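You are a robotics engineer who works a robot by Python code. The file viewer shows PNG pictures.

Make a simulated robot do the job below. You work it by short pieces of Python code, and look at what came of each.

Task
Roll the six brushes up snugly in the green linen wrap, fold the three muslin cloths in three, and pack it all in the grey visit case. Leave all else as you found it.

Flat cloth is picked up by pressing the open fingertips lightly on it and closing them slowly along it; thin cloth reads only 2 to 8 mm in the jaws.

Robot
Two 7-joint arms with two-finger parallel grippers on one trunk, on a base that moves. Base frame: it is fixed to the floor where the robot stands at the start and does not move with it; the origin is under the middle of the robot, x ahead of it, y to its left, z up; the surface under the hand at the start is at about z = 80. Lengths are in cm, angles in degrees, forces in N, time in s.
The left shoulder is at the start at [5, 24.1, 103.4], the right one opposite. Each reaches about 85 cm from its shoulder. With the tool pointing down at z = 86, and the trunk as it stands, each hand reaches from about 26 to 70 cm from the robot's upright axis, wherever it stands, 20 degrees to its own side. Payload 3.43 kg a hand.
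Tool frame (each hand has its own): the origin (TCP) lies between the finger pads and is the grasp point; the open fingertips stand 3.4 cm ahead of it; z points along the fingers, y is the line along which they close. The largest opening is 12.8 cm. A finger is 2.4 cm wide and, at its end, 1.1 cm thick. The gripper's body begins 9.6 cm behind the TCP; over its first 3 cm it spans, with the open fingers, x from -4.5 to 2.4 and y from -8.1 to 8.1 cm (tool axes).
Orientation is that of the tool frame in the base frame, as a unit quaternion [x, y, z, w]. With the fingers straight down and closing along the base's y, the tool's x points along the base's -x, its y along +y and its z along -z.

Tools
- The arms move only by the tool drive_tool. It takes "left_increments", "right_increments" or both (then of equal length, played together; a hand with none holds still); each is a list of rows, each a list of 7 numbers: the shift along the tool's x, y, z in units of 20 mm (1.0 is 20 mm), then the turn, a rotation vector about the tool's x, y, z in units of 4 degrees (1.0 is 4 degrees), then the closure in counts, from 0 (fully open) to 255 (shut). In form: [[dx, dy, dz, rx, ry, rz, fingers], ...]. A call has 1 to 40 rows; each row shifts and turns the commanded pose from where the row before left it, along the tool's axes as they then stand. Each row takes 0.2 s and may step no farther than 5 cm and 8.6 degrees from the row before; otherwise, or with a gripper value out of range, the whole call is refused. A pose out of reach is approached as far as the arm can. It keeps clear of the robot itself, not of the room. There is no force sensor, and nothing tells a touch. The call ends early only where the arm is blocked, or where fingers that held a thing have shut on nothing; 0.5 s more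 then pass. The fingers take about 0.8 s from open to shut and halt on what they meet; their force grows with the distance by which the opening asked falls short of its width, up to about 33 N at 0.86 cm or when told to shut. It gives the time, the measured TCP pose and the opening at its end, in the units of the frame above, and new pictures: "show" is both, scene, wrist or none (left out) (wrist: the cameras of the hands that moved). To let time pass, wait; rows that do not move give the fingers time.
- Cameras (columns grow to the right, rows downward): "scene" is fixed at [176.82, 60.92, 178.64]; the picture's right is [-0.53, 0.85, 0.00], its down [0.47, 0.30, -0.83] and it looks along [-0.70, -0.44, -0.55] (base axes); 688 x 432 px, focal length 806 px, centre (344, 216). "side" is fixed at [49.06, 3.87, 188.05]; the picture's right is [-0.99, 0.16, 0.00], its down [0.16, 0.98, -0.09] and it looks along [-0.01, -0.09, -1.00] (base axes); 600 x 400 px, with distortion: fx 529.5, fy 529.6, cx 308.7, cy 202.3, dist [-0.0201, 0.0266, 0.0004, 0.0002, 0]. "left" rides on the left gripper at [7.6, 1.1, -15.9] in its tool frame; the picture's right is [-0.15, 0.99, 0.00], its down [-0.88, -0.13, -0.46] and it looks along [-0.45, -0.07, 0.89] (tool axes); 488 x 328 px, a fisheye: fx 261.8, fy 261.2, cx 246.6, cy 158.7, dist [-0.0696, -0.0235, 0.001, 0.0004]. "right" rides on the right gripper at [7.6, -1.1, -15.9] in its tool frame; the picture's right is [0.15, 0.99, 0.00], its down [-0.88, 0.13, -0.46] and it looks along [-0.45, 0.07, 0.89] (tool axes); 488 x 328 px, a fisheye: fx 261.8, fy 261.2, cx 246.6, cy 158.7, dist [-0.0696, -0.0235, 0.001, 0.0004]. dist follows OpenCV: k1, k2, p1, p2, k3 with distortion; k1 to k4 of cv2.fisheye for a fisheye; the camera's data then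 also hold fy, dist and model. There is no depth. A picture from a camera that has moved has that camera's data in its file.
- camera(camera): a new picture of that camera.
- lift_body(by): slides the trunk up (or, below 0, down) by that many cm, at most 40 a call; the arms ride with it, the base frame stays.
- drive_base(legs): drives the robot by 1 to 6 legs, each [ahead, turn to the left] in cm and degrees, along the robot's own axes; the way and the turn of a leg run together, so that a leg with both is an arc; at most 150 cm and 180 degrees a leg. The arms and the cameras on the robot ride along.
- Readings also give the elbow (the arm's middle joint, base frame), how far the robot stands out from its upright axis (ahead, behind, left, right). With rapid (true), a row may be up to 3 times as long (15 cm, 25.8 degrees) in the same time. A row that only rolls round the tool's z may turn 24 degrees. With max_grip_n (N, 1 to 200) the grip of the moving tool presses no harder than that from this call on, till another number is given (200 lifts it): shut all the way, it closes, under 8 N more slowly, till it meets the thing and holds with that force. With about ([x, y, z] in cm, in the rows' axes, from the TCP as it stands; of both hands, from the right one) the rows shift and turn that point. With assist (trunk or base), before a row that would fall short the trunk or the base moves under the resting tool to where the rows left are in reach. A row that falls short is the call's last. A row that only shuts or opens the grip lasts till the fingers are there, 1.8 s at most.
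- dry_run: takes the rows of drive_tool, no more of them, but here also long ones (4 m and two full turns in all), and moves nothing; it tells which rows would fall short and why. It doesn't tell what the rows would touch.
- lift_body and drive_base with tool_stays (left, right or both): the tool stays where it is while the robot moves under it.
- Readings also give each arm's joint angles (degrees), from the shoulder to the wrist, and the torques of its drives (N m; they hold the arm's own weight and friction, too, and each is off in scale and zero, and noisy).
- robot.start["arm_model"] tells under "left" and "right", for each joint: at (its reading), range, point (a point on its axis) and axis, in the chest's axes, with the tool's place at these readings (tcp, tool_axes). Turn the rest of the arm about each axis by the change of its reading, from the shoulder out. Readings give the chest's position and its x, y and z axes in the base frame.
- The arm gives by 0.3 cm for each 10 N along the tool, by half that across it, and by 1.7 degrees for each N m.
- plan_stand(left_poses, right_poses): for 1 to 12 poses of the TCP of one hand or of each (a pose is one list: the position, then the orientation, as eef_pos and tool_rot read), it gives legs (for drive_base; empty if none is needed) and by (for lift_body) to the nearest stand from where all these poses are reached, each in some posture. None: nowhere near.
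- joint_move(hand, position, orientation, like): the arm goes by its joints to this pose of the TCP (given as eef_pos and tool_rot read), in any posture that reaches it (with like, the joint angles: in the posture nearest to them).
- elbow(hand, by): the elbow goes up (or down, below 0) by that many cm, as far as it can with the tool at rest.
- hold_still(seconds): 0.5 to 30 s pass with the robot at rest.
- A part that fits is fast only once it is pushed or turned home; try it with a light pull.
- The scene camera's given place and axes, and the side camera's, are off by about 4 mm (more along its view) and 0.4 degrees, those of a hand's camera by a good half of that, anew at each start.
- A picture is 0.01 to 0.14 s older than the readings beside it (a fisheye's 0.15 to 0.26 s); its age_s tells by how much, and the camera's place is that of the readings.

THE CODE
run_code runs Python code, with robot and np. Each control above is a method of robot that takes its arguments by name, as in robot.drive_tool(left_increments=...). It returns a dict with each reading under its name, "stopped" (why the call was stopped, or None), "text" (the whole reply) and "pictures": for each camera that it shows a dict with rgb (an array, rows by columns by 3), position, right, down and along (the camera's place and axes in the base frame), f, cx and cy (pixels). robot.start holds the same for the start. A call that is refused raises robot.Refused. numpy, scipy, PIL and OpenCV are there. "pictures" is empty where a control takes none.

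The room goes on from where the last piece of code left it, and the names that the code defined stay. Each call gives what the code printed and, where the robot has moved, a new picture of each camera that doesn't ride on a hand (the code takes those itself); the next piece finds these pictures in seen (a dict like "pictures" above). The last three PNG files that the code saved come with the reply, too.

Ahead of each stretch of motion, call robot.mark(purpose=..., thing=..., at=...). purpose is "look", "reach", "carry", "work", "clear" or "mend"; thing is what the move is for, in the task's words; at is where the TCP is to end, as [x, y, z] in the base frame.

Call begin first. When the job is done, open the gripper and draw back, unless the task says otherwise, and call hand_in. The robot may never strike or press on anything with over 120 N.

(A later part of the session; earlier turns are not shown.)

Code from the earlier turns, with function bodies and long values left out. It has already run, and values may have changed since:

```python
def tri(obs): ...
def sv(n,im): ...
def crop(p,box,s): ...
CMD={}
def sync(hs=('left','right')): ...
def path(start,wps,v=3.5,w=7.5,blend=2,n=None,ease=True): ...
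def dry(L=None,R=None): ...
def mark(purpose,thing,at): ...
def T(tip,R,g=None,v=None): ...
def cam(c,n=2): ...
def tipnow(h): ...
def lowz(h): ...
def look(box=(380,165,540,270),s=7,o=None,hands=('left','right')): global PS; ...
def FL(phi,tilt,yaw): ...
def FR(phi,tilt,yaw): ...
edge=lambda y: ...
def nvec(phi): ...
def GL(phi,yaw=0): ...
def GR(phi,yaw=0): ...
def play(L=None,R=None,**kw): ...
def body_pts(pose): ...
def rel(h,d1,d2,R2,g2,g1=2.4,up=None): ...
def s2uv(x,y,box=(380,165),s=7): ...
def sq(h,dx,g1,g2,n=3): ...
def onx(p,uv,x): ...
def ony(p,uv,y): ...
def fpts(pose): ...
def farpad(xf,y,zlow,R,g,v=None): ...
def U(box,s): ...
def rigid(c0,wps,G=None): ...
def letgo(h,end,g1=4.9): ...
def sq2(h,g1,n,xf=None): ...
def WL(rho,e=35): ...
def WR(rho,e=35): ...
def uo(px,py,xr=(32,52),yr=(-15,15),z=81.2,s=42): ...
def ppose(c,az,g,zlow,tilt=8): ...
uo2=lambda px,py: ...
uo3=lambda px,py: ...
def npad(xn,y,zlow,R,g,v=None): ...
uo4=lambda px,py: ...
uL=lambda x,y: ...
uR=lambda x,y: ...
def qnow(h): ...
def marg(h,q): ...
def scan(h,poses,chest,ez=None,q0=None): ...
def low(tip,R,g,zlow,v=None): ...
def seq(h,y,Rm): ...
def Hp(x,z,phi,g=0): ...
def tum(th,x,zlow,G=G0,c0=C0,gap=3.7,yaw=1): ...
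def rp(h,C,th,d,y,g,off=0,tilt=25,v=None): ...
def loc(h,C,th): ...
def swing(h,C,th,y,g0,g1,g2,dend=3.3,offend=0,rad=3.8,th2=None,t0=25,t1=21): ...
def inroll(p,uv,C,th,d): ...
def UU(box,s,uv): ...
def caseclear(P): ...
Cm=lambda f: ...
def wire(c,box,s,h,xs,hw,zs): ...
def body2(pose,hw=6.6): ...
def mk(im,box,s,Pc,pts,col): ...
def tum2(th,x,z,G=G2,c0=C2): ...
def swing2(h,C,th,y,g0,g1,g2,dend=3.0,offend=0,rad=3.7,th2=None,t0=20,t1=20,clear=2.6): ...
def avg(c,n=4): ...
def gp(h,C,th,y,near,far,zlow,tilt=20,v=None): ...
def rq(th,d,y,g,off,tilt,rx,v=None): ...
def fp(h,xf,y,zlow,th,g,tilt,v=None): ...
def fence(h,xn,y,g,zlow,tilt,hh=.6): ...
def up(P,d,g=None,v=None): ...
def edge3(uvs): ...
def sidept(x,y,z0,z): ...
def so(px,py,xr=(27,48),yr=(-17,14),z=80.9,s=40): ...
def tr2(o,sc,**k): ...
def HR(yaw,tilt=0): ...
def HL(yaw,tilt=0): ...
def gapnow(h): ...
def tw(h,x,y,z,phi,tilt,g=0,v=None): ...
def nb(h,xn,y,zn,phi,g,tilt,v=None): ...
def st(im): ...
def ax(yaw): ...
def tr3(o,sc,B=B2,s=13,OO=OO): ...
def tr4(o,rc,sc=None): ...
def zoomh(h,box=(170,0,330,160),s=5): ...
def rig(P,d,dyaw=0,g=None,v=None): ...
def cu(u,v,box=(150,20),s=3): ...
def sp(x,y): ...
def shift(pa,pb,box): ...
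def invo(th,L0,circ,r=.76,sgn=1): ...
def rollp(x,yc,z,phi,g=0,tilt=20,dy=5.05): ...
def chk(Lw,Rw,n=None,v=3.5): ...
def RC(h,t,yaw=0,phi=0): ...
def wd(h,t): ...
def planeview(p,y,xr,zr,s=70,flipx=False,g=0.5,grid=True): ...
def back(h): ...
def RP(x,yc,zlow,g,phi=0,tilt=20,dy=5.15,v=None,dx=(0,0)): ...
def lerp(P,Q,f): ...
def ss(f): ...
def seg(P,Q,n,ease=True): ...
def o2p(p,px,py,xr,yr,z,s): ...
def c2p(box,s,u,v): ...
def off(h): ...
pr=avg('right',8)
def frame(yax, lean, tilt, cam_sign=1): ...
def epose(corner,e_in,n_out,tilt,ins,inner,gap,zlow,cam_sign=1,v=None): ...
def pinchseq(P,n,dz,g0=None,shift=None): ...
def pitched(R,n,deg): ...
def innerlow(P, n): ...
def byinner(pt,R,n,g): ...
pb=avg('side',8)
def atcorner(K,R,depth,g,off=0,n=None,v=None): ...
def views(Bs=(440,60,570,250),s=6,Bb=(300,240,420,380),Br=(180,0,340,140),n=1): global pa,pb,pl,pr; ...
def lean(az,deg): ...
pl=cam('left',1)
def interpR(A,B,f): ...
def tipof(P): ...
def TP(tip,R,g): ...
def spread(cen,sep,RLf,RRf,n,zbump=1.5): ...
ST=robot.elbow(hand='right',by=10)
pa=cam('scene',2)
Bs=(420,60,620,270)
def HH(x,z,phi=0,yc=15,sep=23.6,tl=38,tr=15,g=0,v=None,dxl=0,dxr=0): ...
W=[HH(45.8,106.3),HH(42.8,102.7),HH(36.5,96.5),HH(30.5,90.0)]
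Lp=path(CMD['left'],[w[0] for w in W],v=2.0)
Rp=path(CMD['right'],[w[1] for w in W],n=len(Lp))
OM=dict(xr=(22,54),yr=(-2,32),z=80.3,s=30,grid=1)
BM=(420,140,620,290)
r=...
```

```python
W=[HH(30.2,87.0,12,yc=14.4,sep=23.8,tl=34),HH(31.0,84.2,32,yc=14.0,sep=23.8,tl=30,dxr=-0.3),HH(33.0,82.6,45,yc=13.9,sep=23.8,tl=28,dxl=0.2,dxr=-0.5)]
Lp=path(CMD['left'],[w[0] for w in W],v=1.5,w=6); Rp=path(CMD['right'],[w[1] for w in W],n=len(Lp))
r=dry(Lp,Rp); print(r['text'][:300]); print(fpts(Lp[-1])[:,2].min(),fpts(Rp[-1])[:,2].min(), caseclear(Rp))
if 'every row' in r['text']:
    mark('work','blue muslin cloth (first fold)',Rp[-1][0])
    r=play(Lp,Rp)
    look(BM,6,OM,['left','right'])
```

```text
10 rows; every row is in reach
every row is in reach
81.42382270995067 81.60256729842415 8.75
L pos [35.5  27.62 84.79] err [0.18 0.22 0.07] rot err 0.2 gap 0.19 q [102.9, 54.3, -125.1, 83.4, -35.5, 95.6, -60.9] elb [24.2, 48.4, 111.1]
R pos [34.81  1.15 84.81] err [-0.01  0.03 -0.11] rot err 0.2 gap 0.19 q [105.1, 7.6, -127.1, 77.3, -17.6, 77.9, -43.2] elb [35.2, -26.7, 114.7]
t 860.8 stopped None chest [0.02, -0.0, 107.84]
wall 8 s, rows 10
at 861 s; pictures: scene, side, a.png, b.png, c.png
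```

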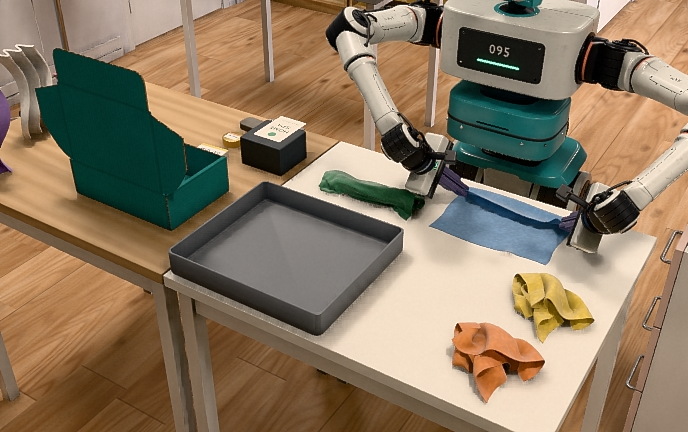

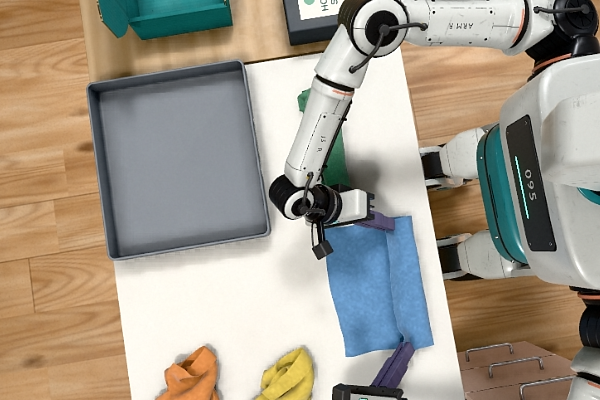

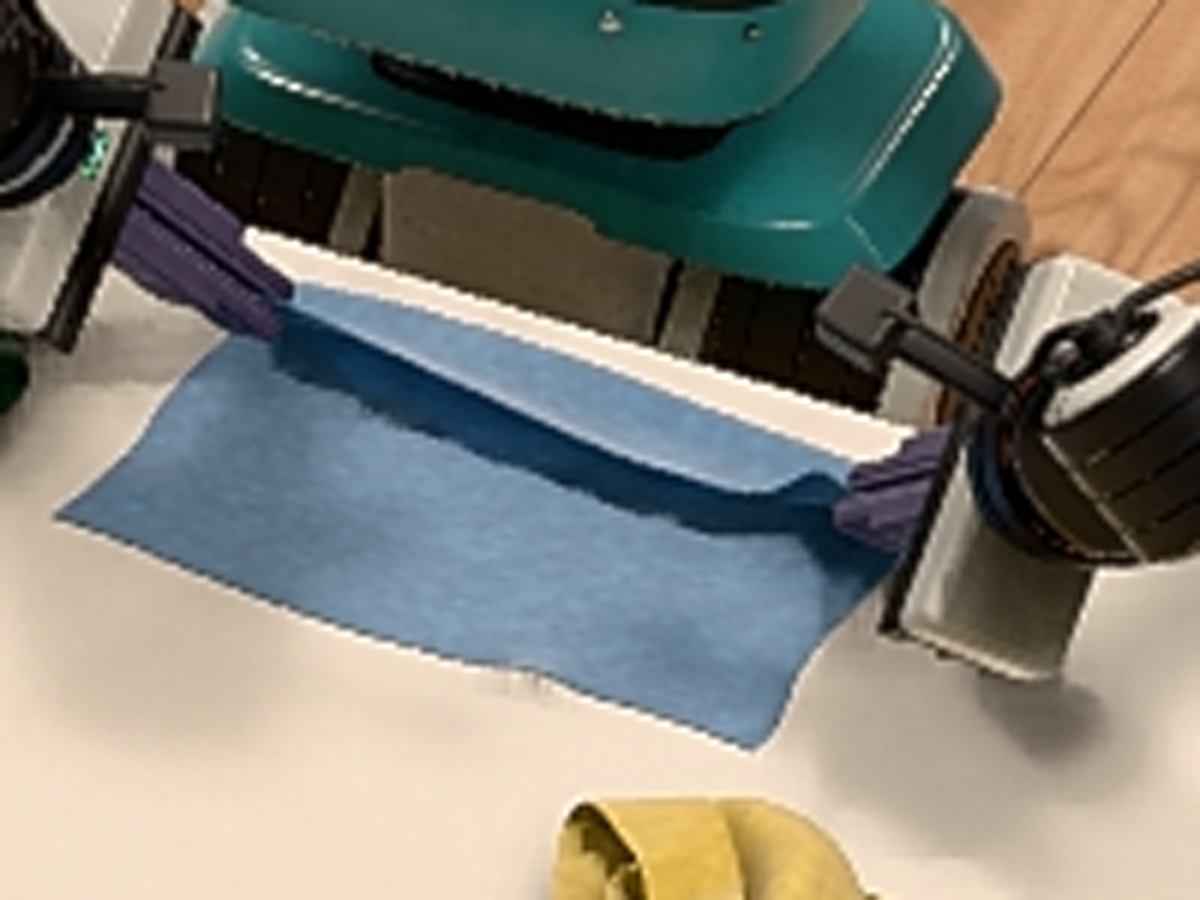

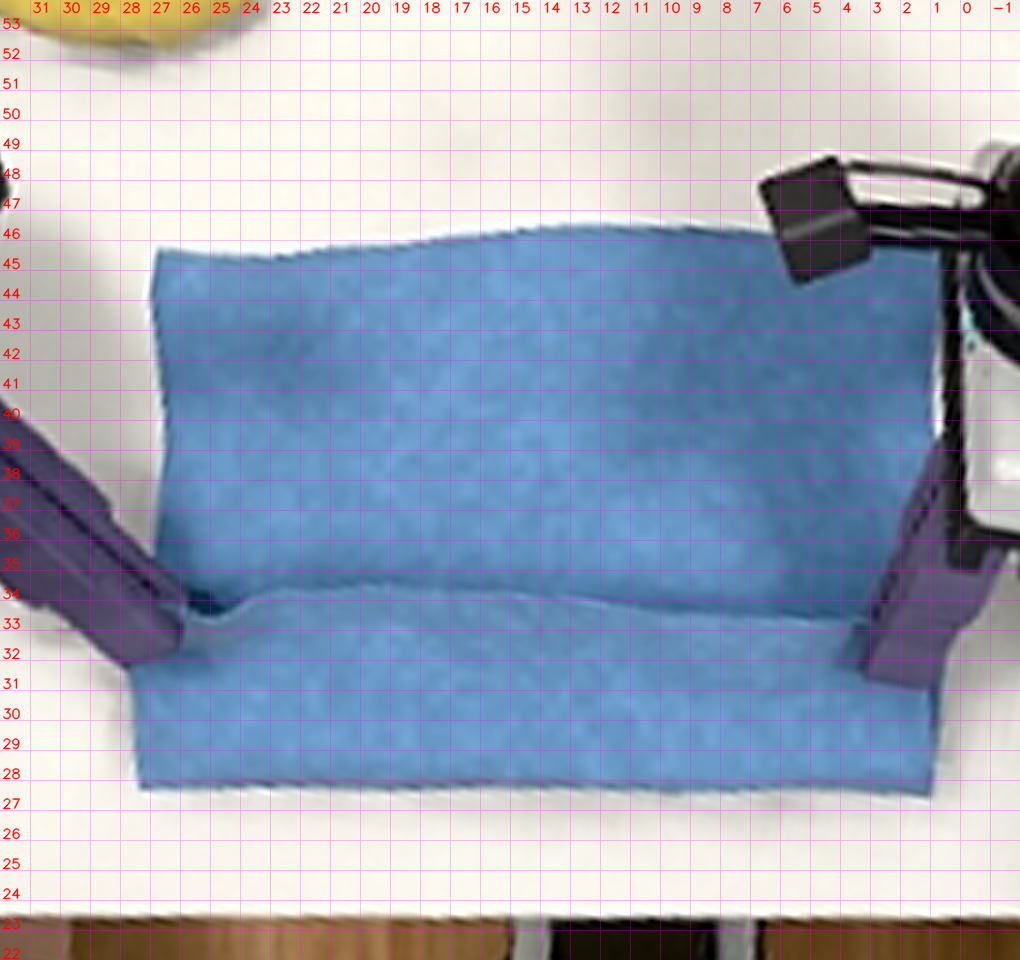

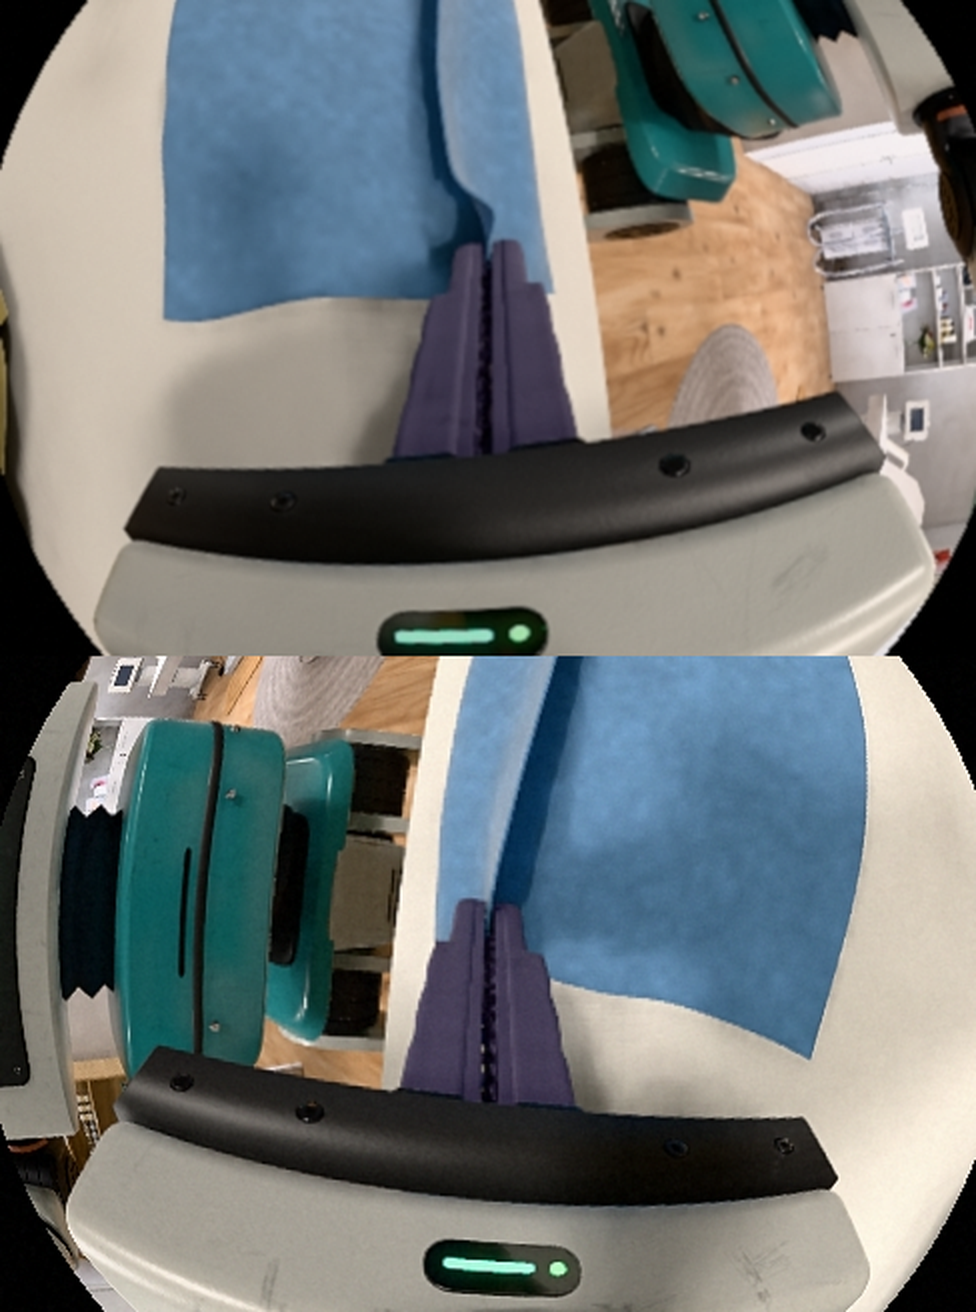

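```python
def release(h,d=(0.4,0,0.25),g=2.2):
    P=CMD[h]; d=np.array(d)
    return [(P[0]+d*0.3,P[1],1.5),(P[0]+d*0.7,P[1],g),(P[0]+d,P[1],g),(P[0]+d*1.2,P[1],g)]
def PP(h,x,y,zlow,g=2.7,tilt=6,phi=0,v=None): return low((x,y),(FL if h=='left' else FR)(phi,tilt,0),g,zlow,v)
LR=[]
for h,y in (('left',25.5),('right',2.1)):
    a=release(h); s=1 if h=='left' else -1
    b=up(a[-1],(3.0,s*0.3,4.0),2.7,2.5)
    c=PP(h,43.85,y,83.5,phi=4); d=PP(h,43.85,y,80.45,v=1.5)
    LR.append((a,[b,c,d]))
pL=path(LR[0][0][-1],LR[0][1],v=3); pR=path(LR[1][0][-1],LR[1][1],n=len(pL))
Lp=LR[0][0]+pL; Rp=LR[1][0]+pR
r=dry(Lp,Rp); print(r['text'][:300])
if 'every row' in r['text']:
    mark('reach','blue muslin cloth (far corners)',Rp[-1][0])
    r=play(Lp,Rp)
    print(lowz('left'),lowz('right'))
    look(BM,6,OM,['left','right'])
```

```text
17 rows; every row is in reach
every row is in reach
L pos [44.   26.08 84.01] err [0.15 0.22 0.05] rot err 0.2 gap 2.58 q [116.3, 54.4, -124.4, 107.5, -74.6, 69.7, -44.6] elb [22.9, 48.4, 115.4]
R pos [43.89  1.74 83.85] err [ 0.04 -0.   -0.11] rot err 0.2 gap 2.58 q [121.4, 2.0, -130.3, 91.8, -49.6, 50.7, -25.4] elb [32.2, -23.7, 122.9]
t 864.8 stopped None chest [0.01, -0.0, 107.83]
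wall 6 s, rows 17
[np.float64(80.51), np.float64(80.5)] [np.float64(80.34), np.float64(80.34)]
at 865 s; pictures: scene, side, a.png, b.png, c.png
```

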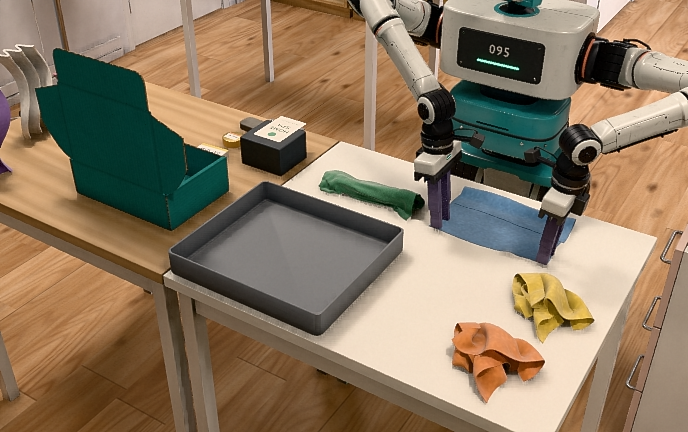

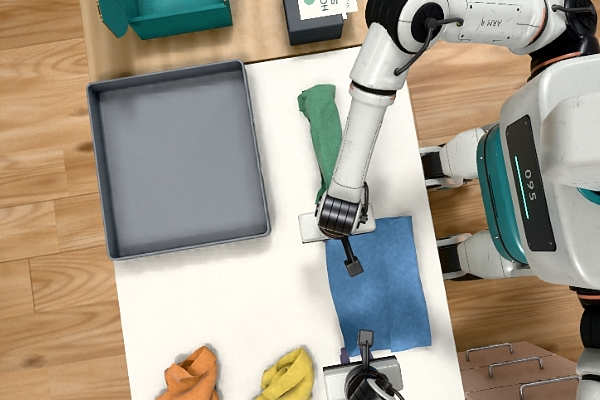

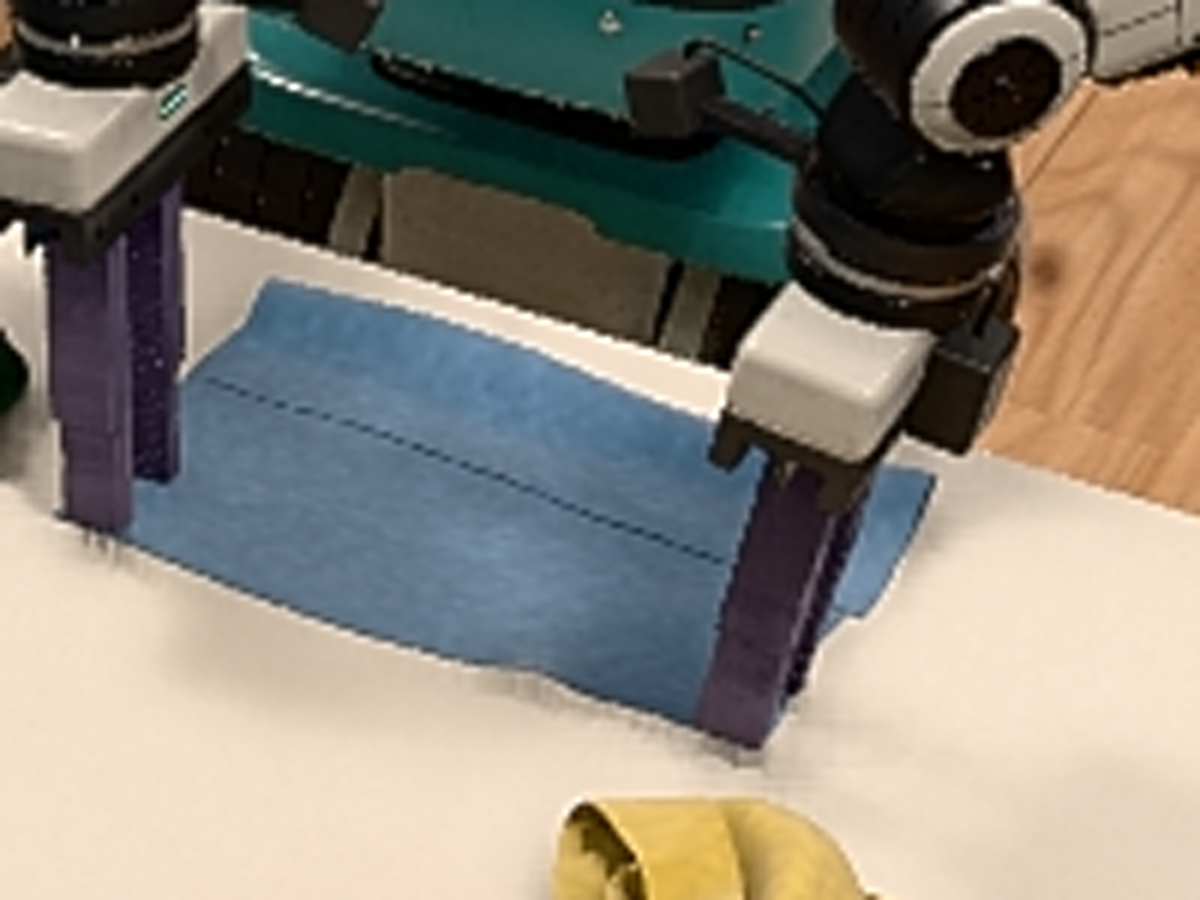

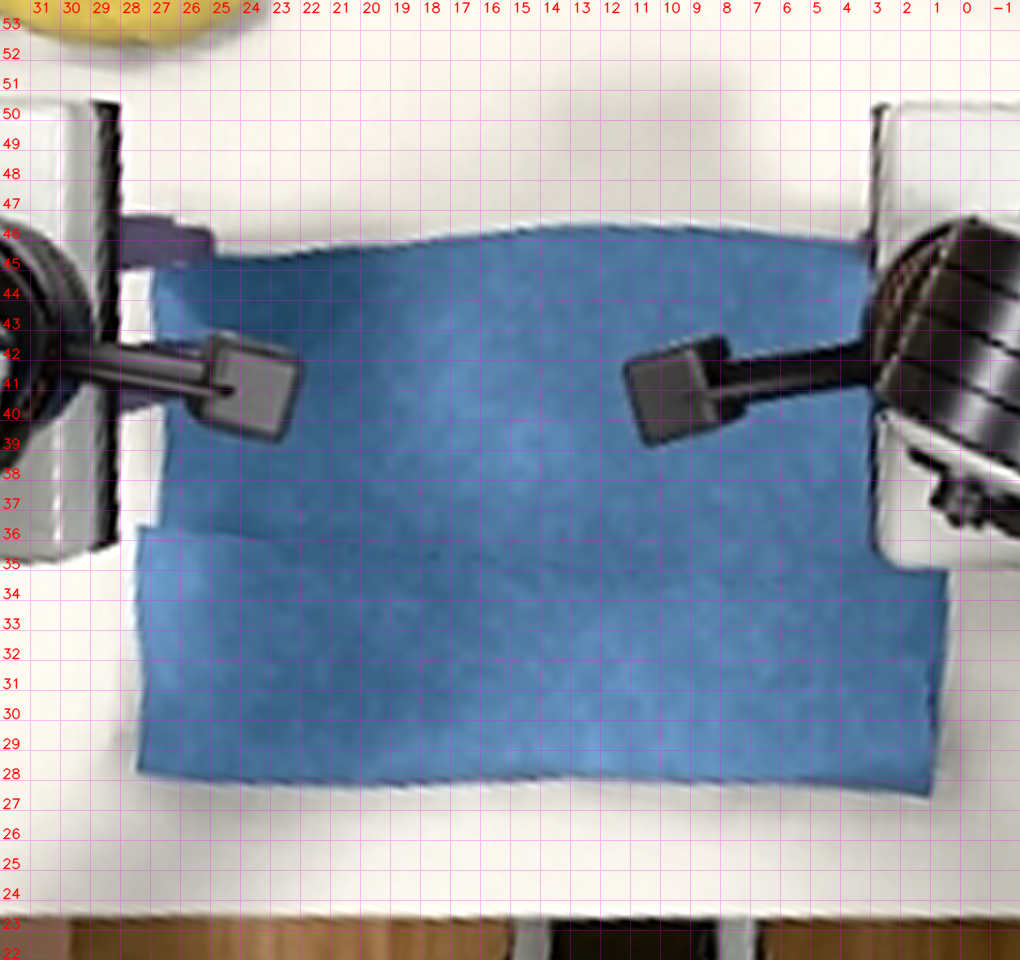

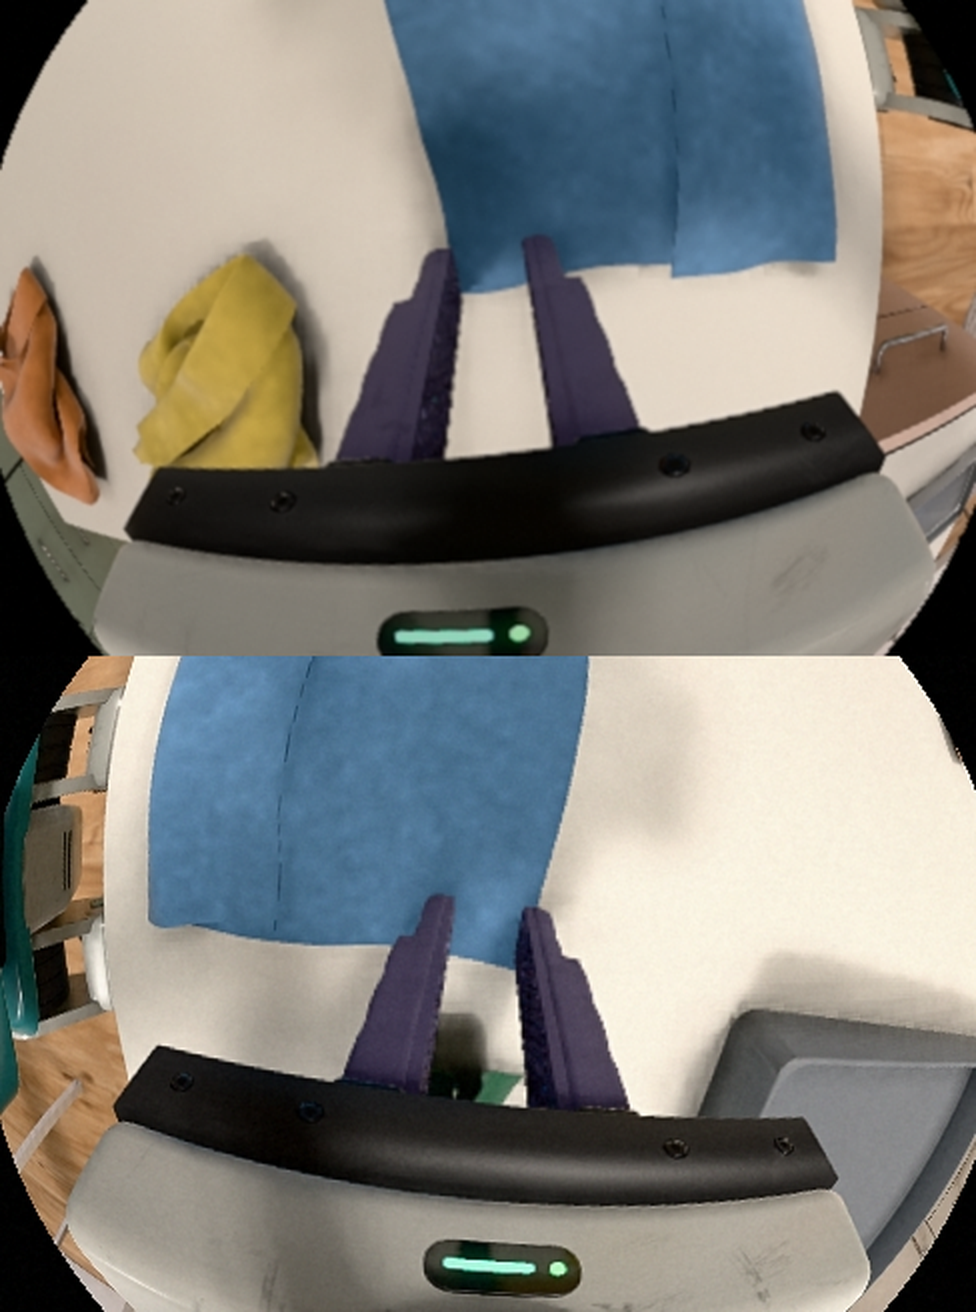

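```python
def pinch2(P,g0=None,n=4):
    g0=P[2] if g0 is None else g0
    return [(P[0],P[1],g) for g in np.linspace(g0,1.3,n+1)[1:]]+[(P[0],P[1],0)]*3
a=tuple(PP('left',43.4,25.0,80.3)[:3]); b=tuple(PP('left',43.4,25.0,79.88)[:3])
c=tuple(PP('right',43.8,2.2,80.4)[:3]); d=tuple(PP('right',43.8,2.2,80.04)[:3])
Lp=[a,b,b]+pinch2(b); Rp=[c,d,d]+pinch2(d)
mark('work','blue muslin cloth (pinch far corners)',Rp[-1][0])
r=play(Lp,Rp,max_grip_n=200)
print(lowz('left'),lowz('right'))
look(BM,6,OM,['left','right'])
```

```text
L pos [43.55 25.57 83.66] err [0.15 0.21 0.27] rot err 0.3 gap 0.0 q [116.0, 54.1, -124.4, 108.8, -75.5, 69.1, -42.8] elb [23.0, 48.3, 115.4]
R pos [43.78  1.86 83.62] err [-0.02  0.02  0.07] rot err 0.5 gap 0.0 q [121.4, 1.7, -130.4, 92.1, -50.0, 50.1, -24.7] elb [32.2, -23.5, 122.9]
t 868.1 stopped None chest [-0.04, -0.01, 107.83]
wall 7 s, rows 10
[np.float64(80.16), np.float64(80.16)] [np.float64(80.11), np.float64(80.1)]
at 868 s; pictures: scene, side, a.png, b.png, c.png
```

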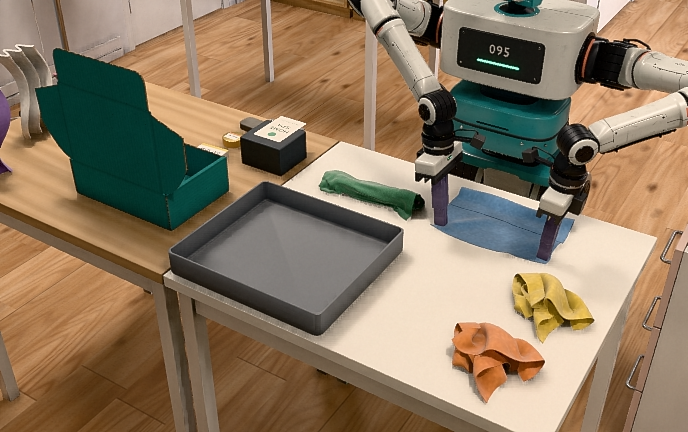

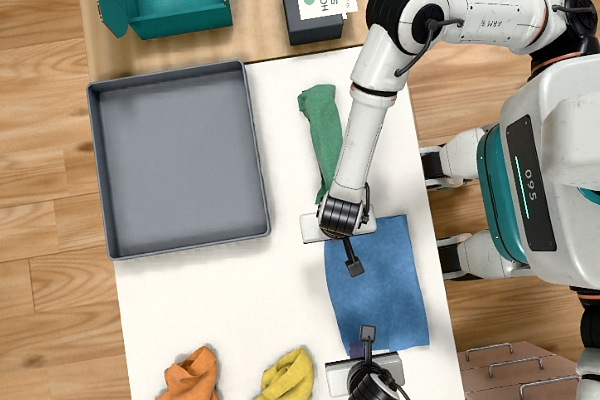

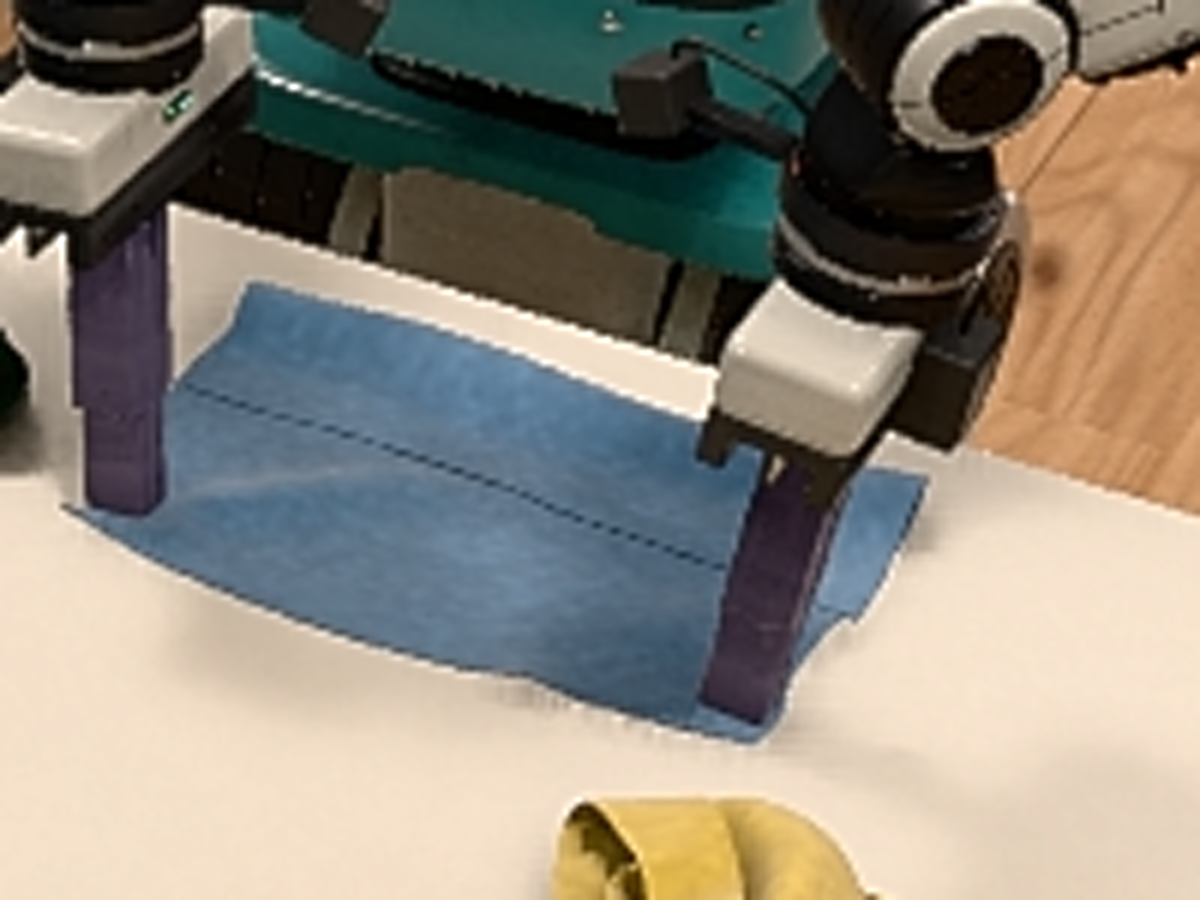

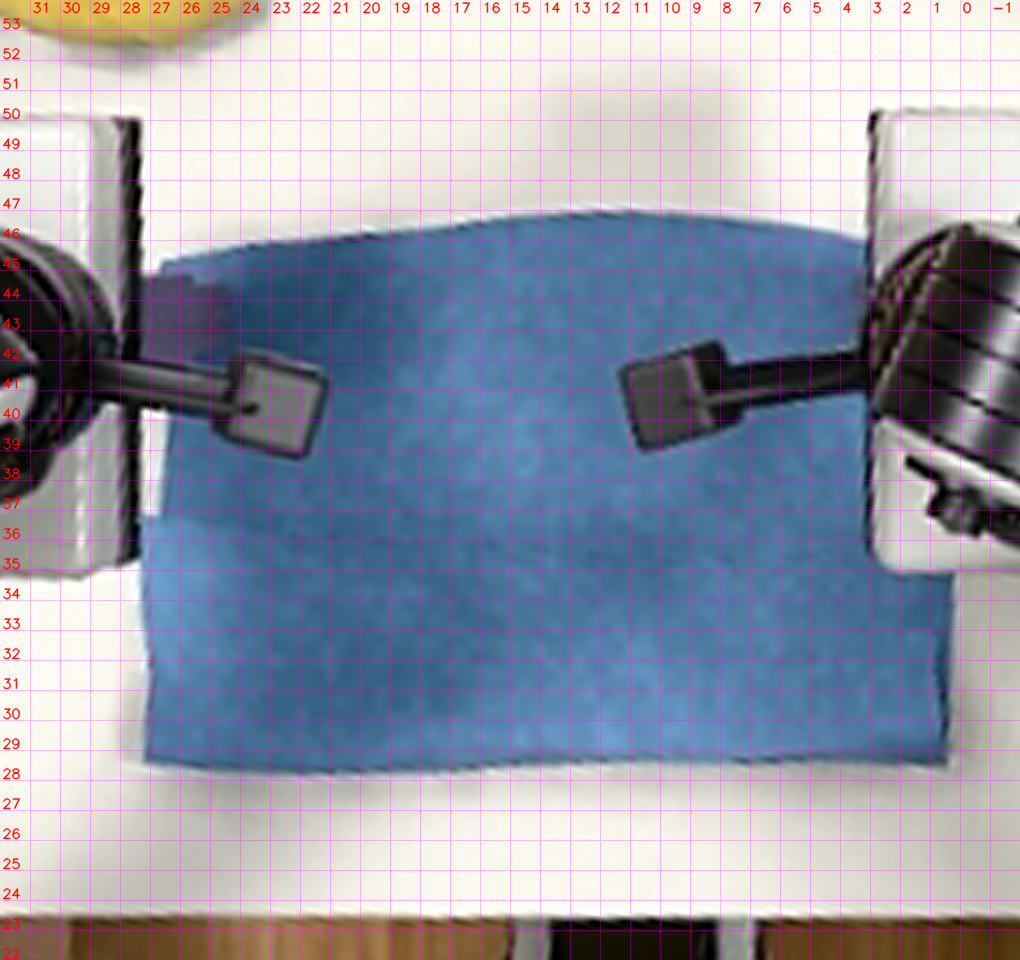

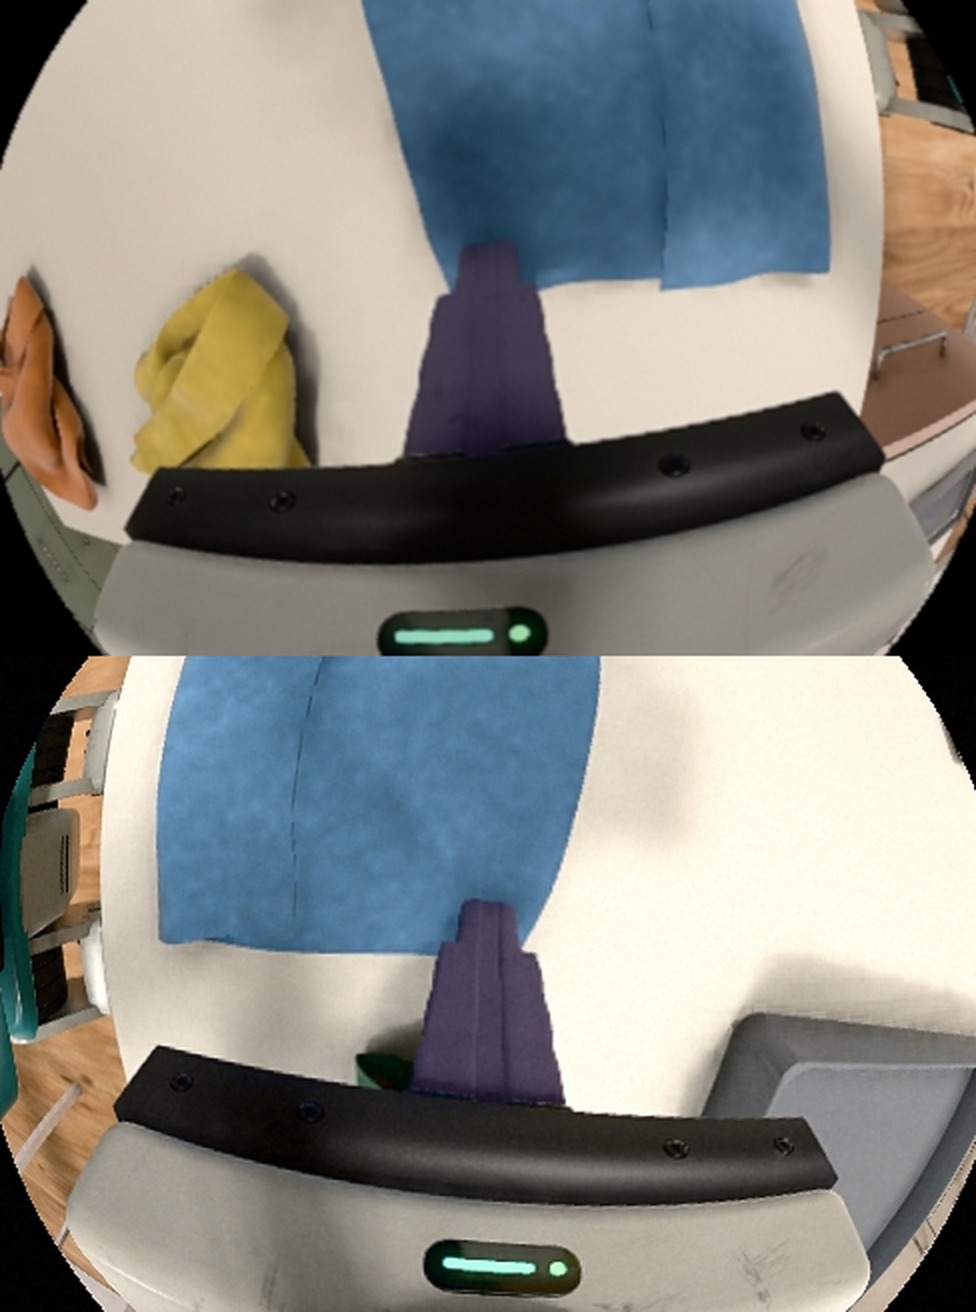

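```python
def widepinch(h,xin,y,zl,g0=5.0,tilt=6,n=7,phi=0):
    out=[]
    for g in np.linspace(g0,1.3,n+1)[1:]:
        out.append(tuple(PP(h,xin+g/2+0.12,y,zl,g,tilt,phi)[:3]))
    for xg in (0.5,0.25,0.25):
        p=PP(h,xin+xg,y,zl,1.3,tilt,phi); out.append((p[0],p[1],0))
    return out
LR=[]
for h,xin,y,zl in (('left',40.1,25.0,79.9),('right',40.45,2.2,80.04)):
    P=CMD[h]
    a=[(P[0]+[0,0,0.7],P[1],0),(P[0]+[-0.3,0,0.9],P[1],3.0)]+[tuple(PP(h,xin+2.5,y,z,5.0)[:3]) for z in (zl+0.9,zl+0.8,zl+0.4,zl,zl)]
    LR.append(a+widepinch(h,xin,y,zl))
mark('mend','blue muslin cloth (pinch far corners again)',LR[1][-1][0])
r=play(*LR,max_grip_n=200)
print(lowz('left'),lowz('right'))
look(BM,6,OM,['left','right'])
```

```text
L pos [40.58 25.61 83.65] err [0.23 0.25 0.24] rot err 0.4 gap 0.25 q [117.5, 58.4, -124.7, 116.1, -78.3, 69.6, -39.0] elb [21.2, 49.7, 114.9]
R pos [40.77  1.85 83.62] err [0.07 0.01 0.07] rot err 0.5 gap 0.25 q [124.3, 1.6, -130.4, 98.8, -51.2, 47.2, -19.4] elb [31.4, -23.5, 124.2]
t 872.0 stopped None chest [-0.02, -0.02, 107.83]
wall 11 s, rows 17
[np.float64(80.14), np.float64(80.15)] [np.float64(80.12), np.float64(80.11)]
at 872 s; pictures: scene, side, a.png, b.png, c.png
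```

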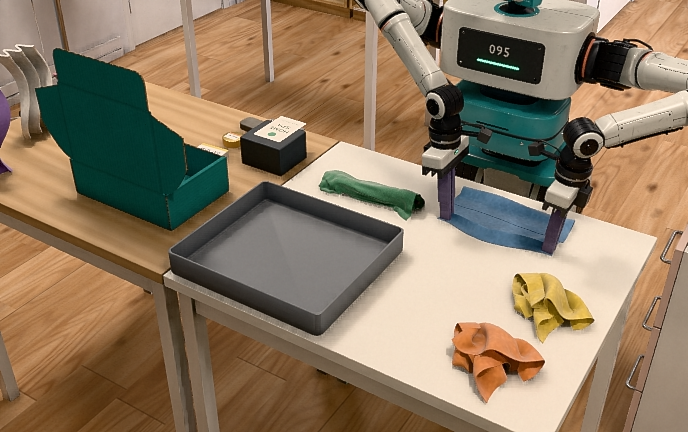

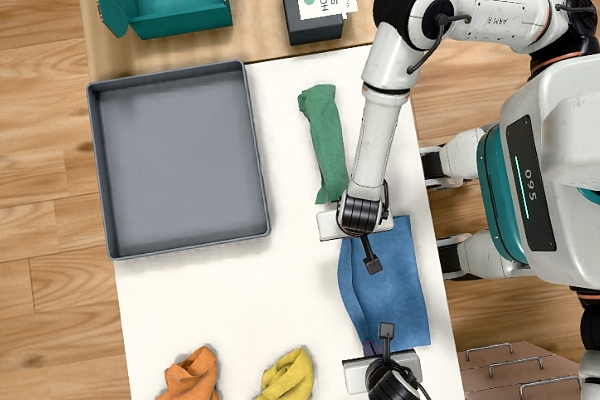

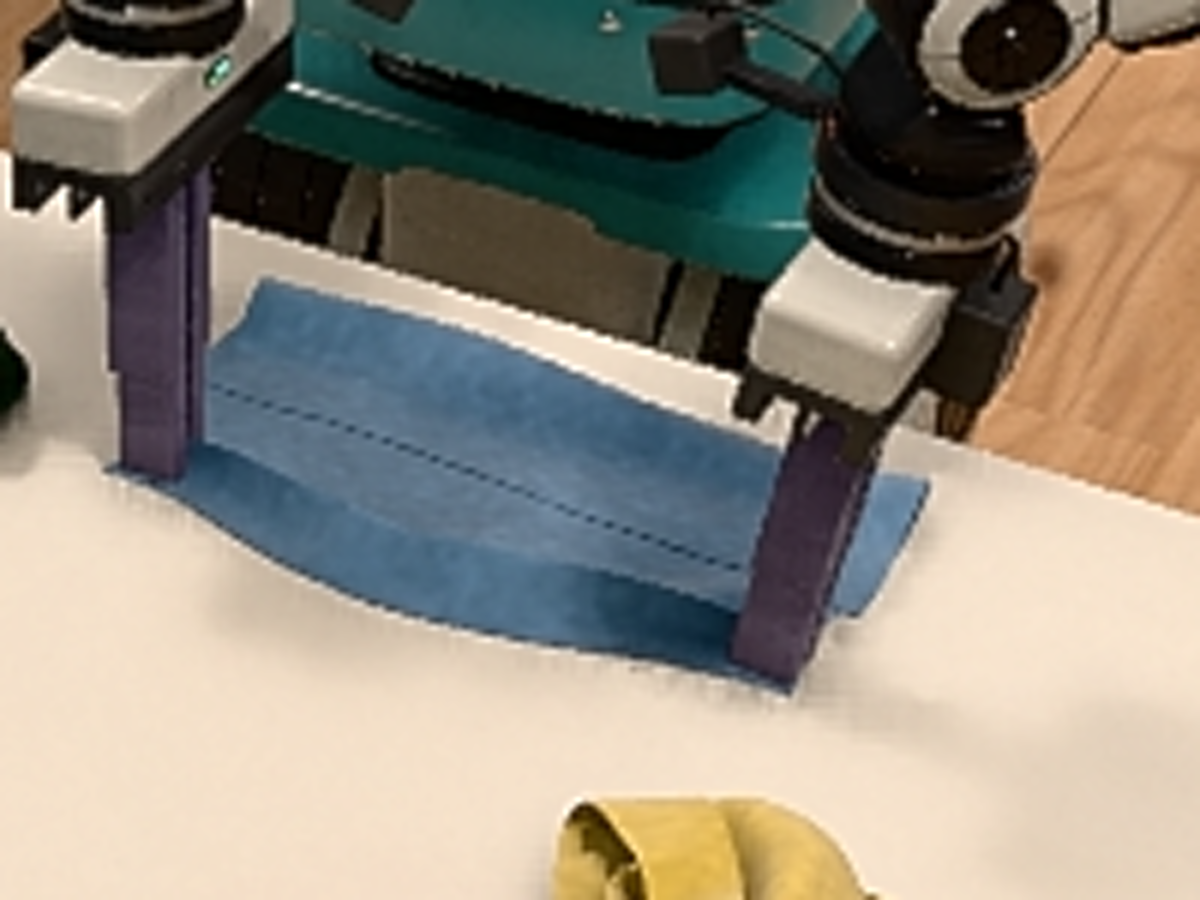

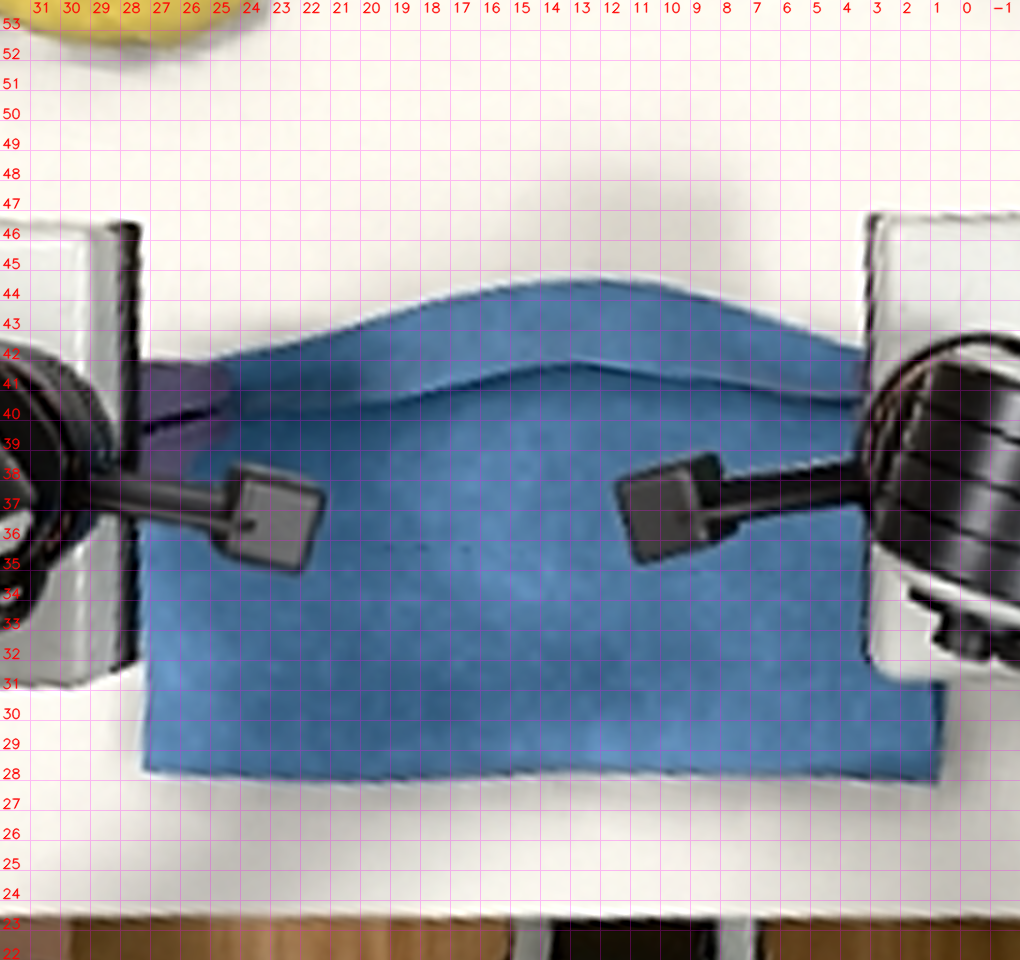

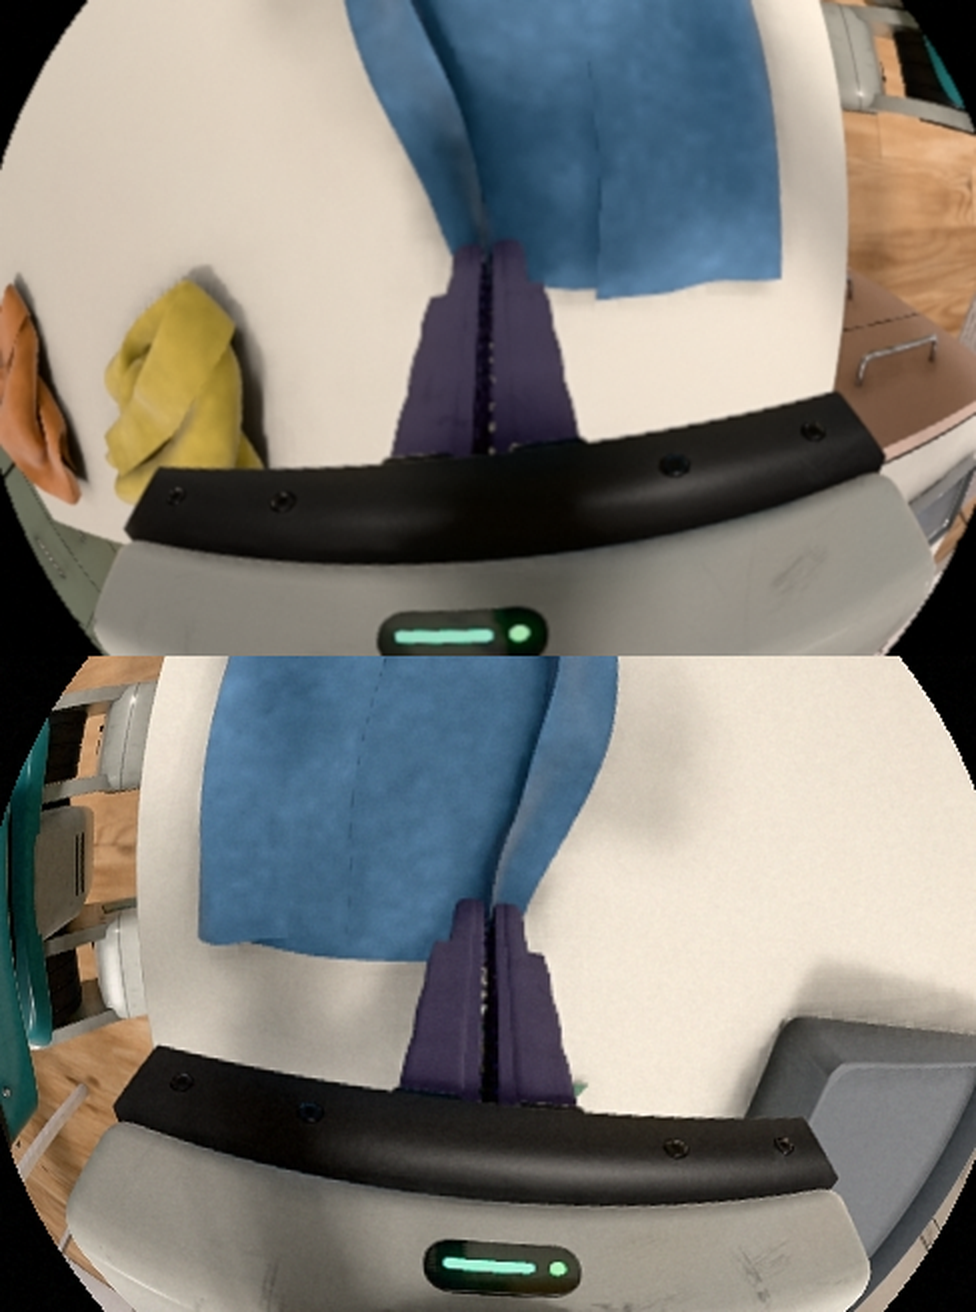

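```python
def H2(xl,xr,z,phi,yl=25.3,yr=2.0,tilt=6,g=0): return (T((xl,yl,z),FL(phi,tilt,0),g),T((xr,yr,z),FR(phi,tilt,0),g))
W=[H2(39.6,39.6,82.8,0),H2(37.2,36.8,84.2,-6),H2(35.0,34.3,83.6,-12),H2(34.1,33.2,82.6,-14)]
Lp=path(CMD['left'],[w[0] for w in W],v=1.4,w=6); Rp=path(CMD['right'],[w[1] for w in W],n=len(Lp))
r=dry(Lp,Rp); print(r['text'][:300])
if 'every row' in r['text']:
    mark('work','blue muslin cloth (second fold)',Rp[-1][0])
    r=play(Lp,Rp)
    look((430,170,590,270),8,OM,['left','right'])
```

```text
10 rows; every row is in reach
every row is in reach
L pos [33.44 25.91 85.92] err [0.16 0.25 0.04] rot err 0.6 gap 0.25 q [125.1, 77.0, -124.9, 142.7, -95.6, 72.8, -25.7] elb [12.7, 54.0, 111.8]
R pos [32.42  1.66 85.81] err [ 0.04  0.02 -0.07] rot err 0.2 gap 0.25 q [147.8, -8.7, -130.4, 124.5, -64.3, 27.1, 12.7] elb [22.3, -17.9, 132.9]
t 874.5 stopped None chest [0.0, -0.0, 107.83]
wall 9 s, rows 10
at 874 s; pictures: scene, side, a.png, b.png, c.png
```

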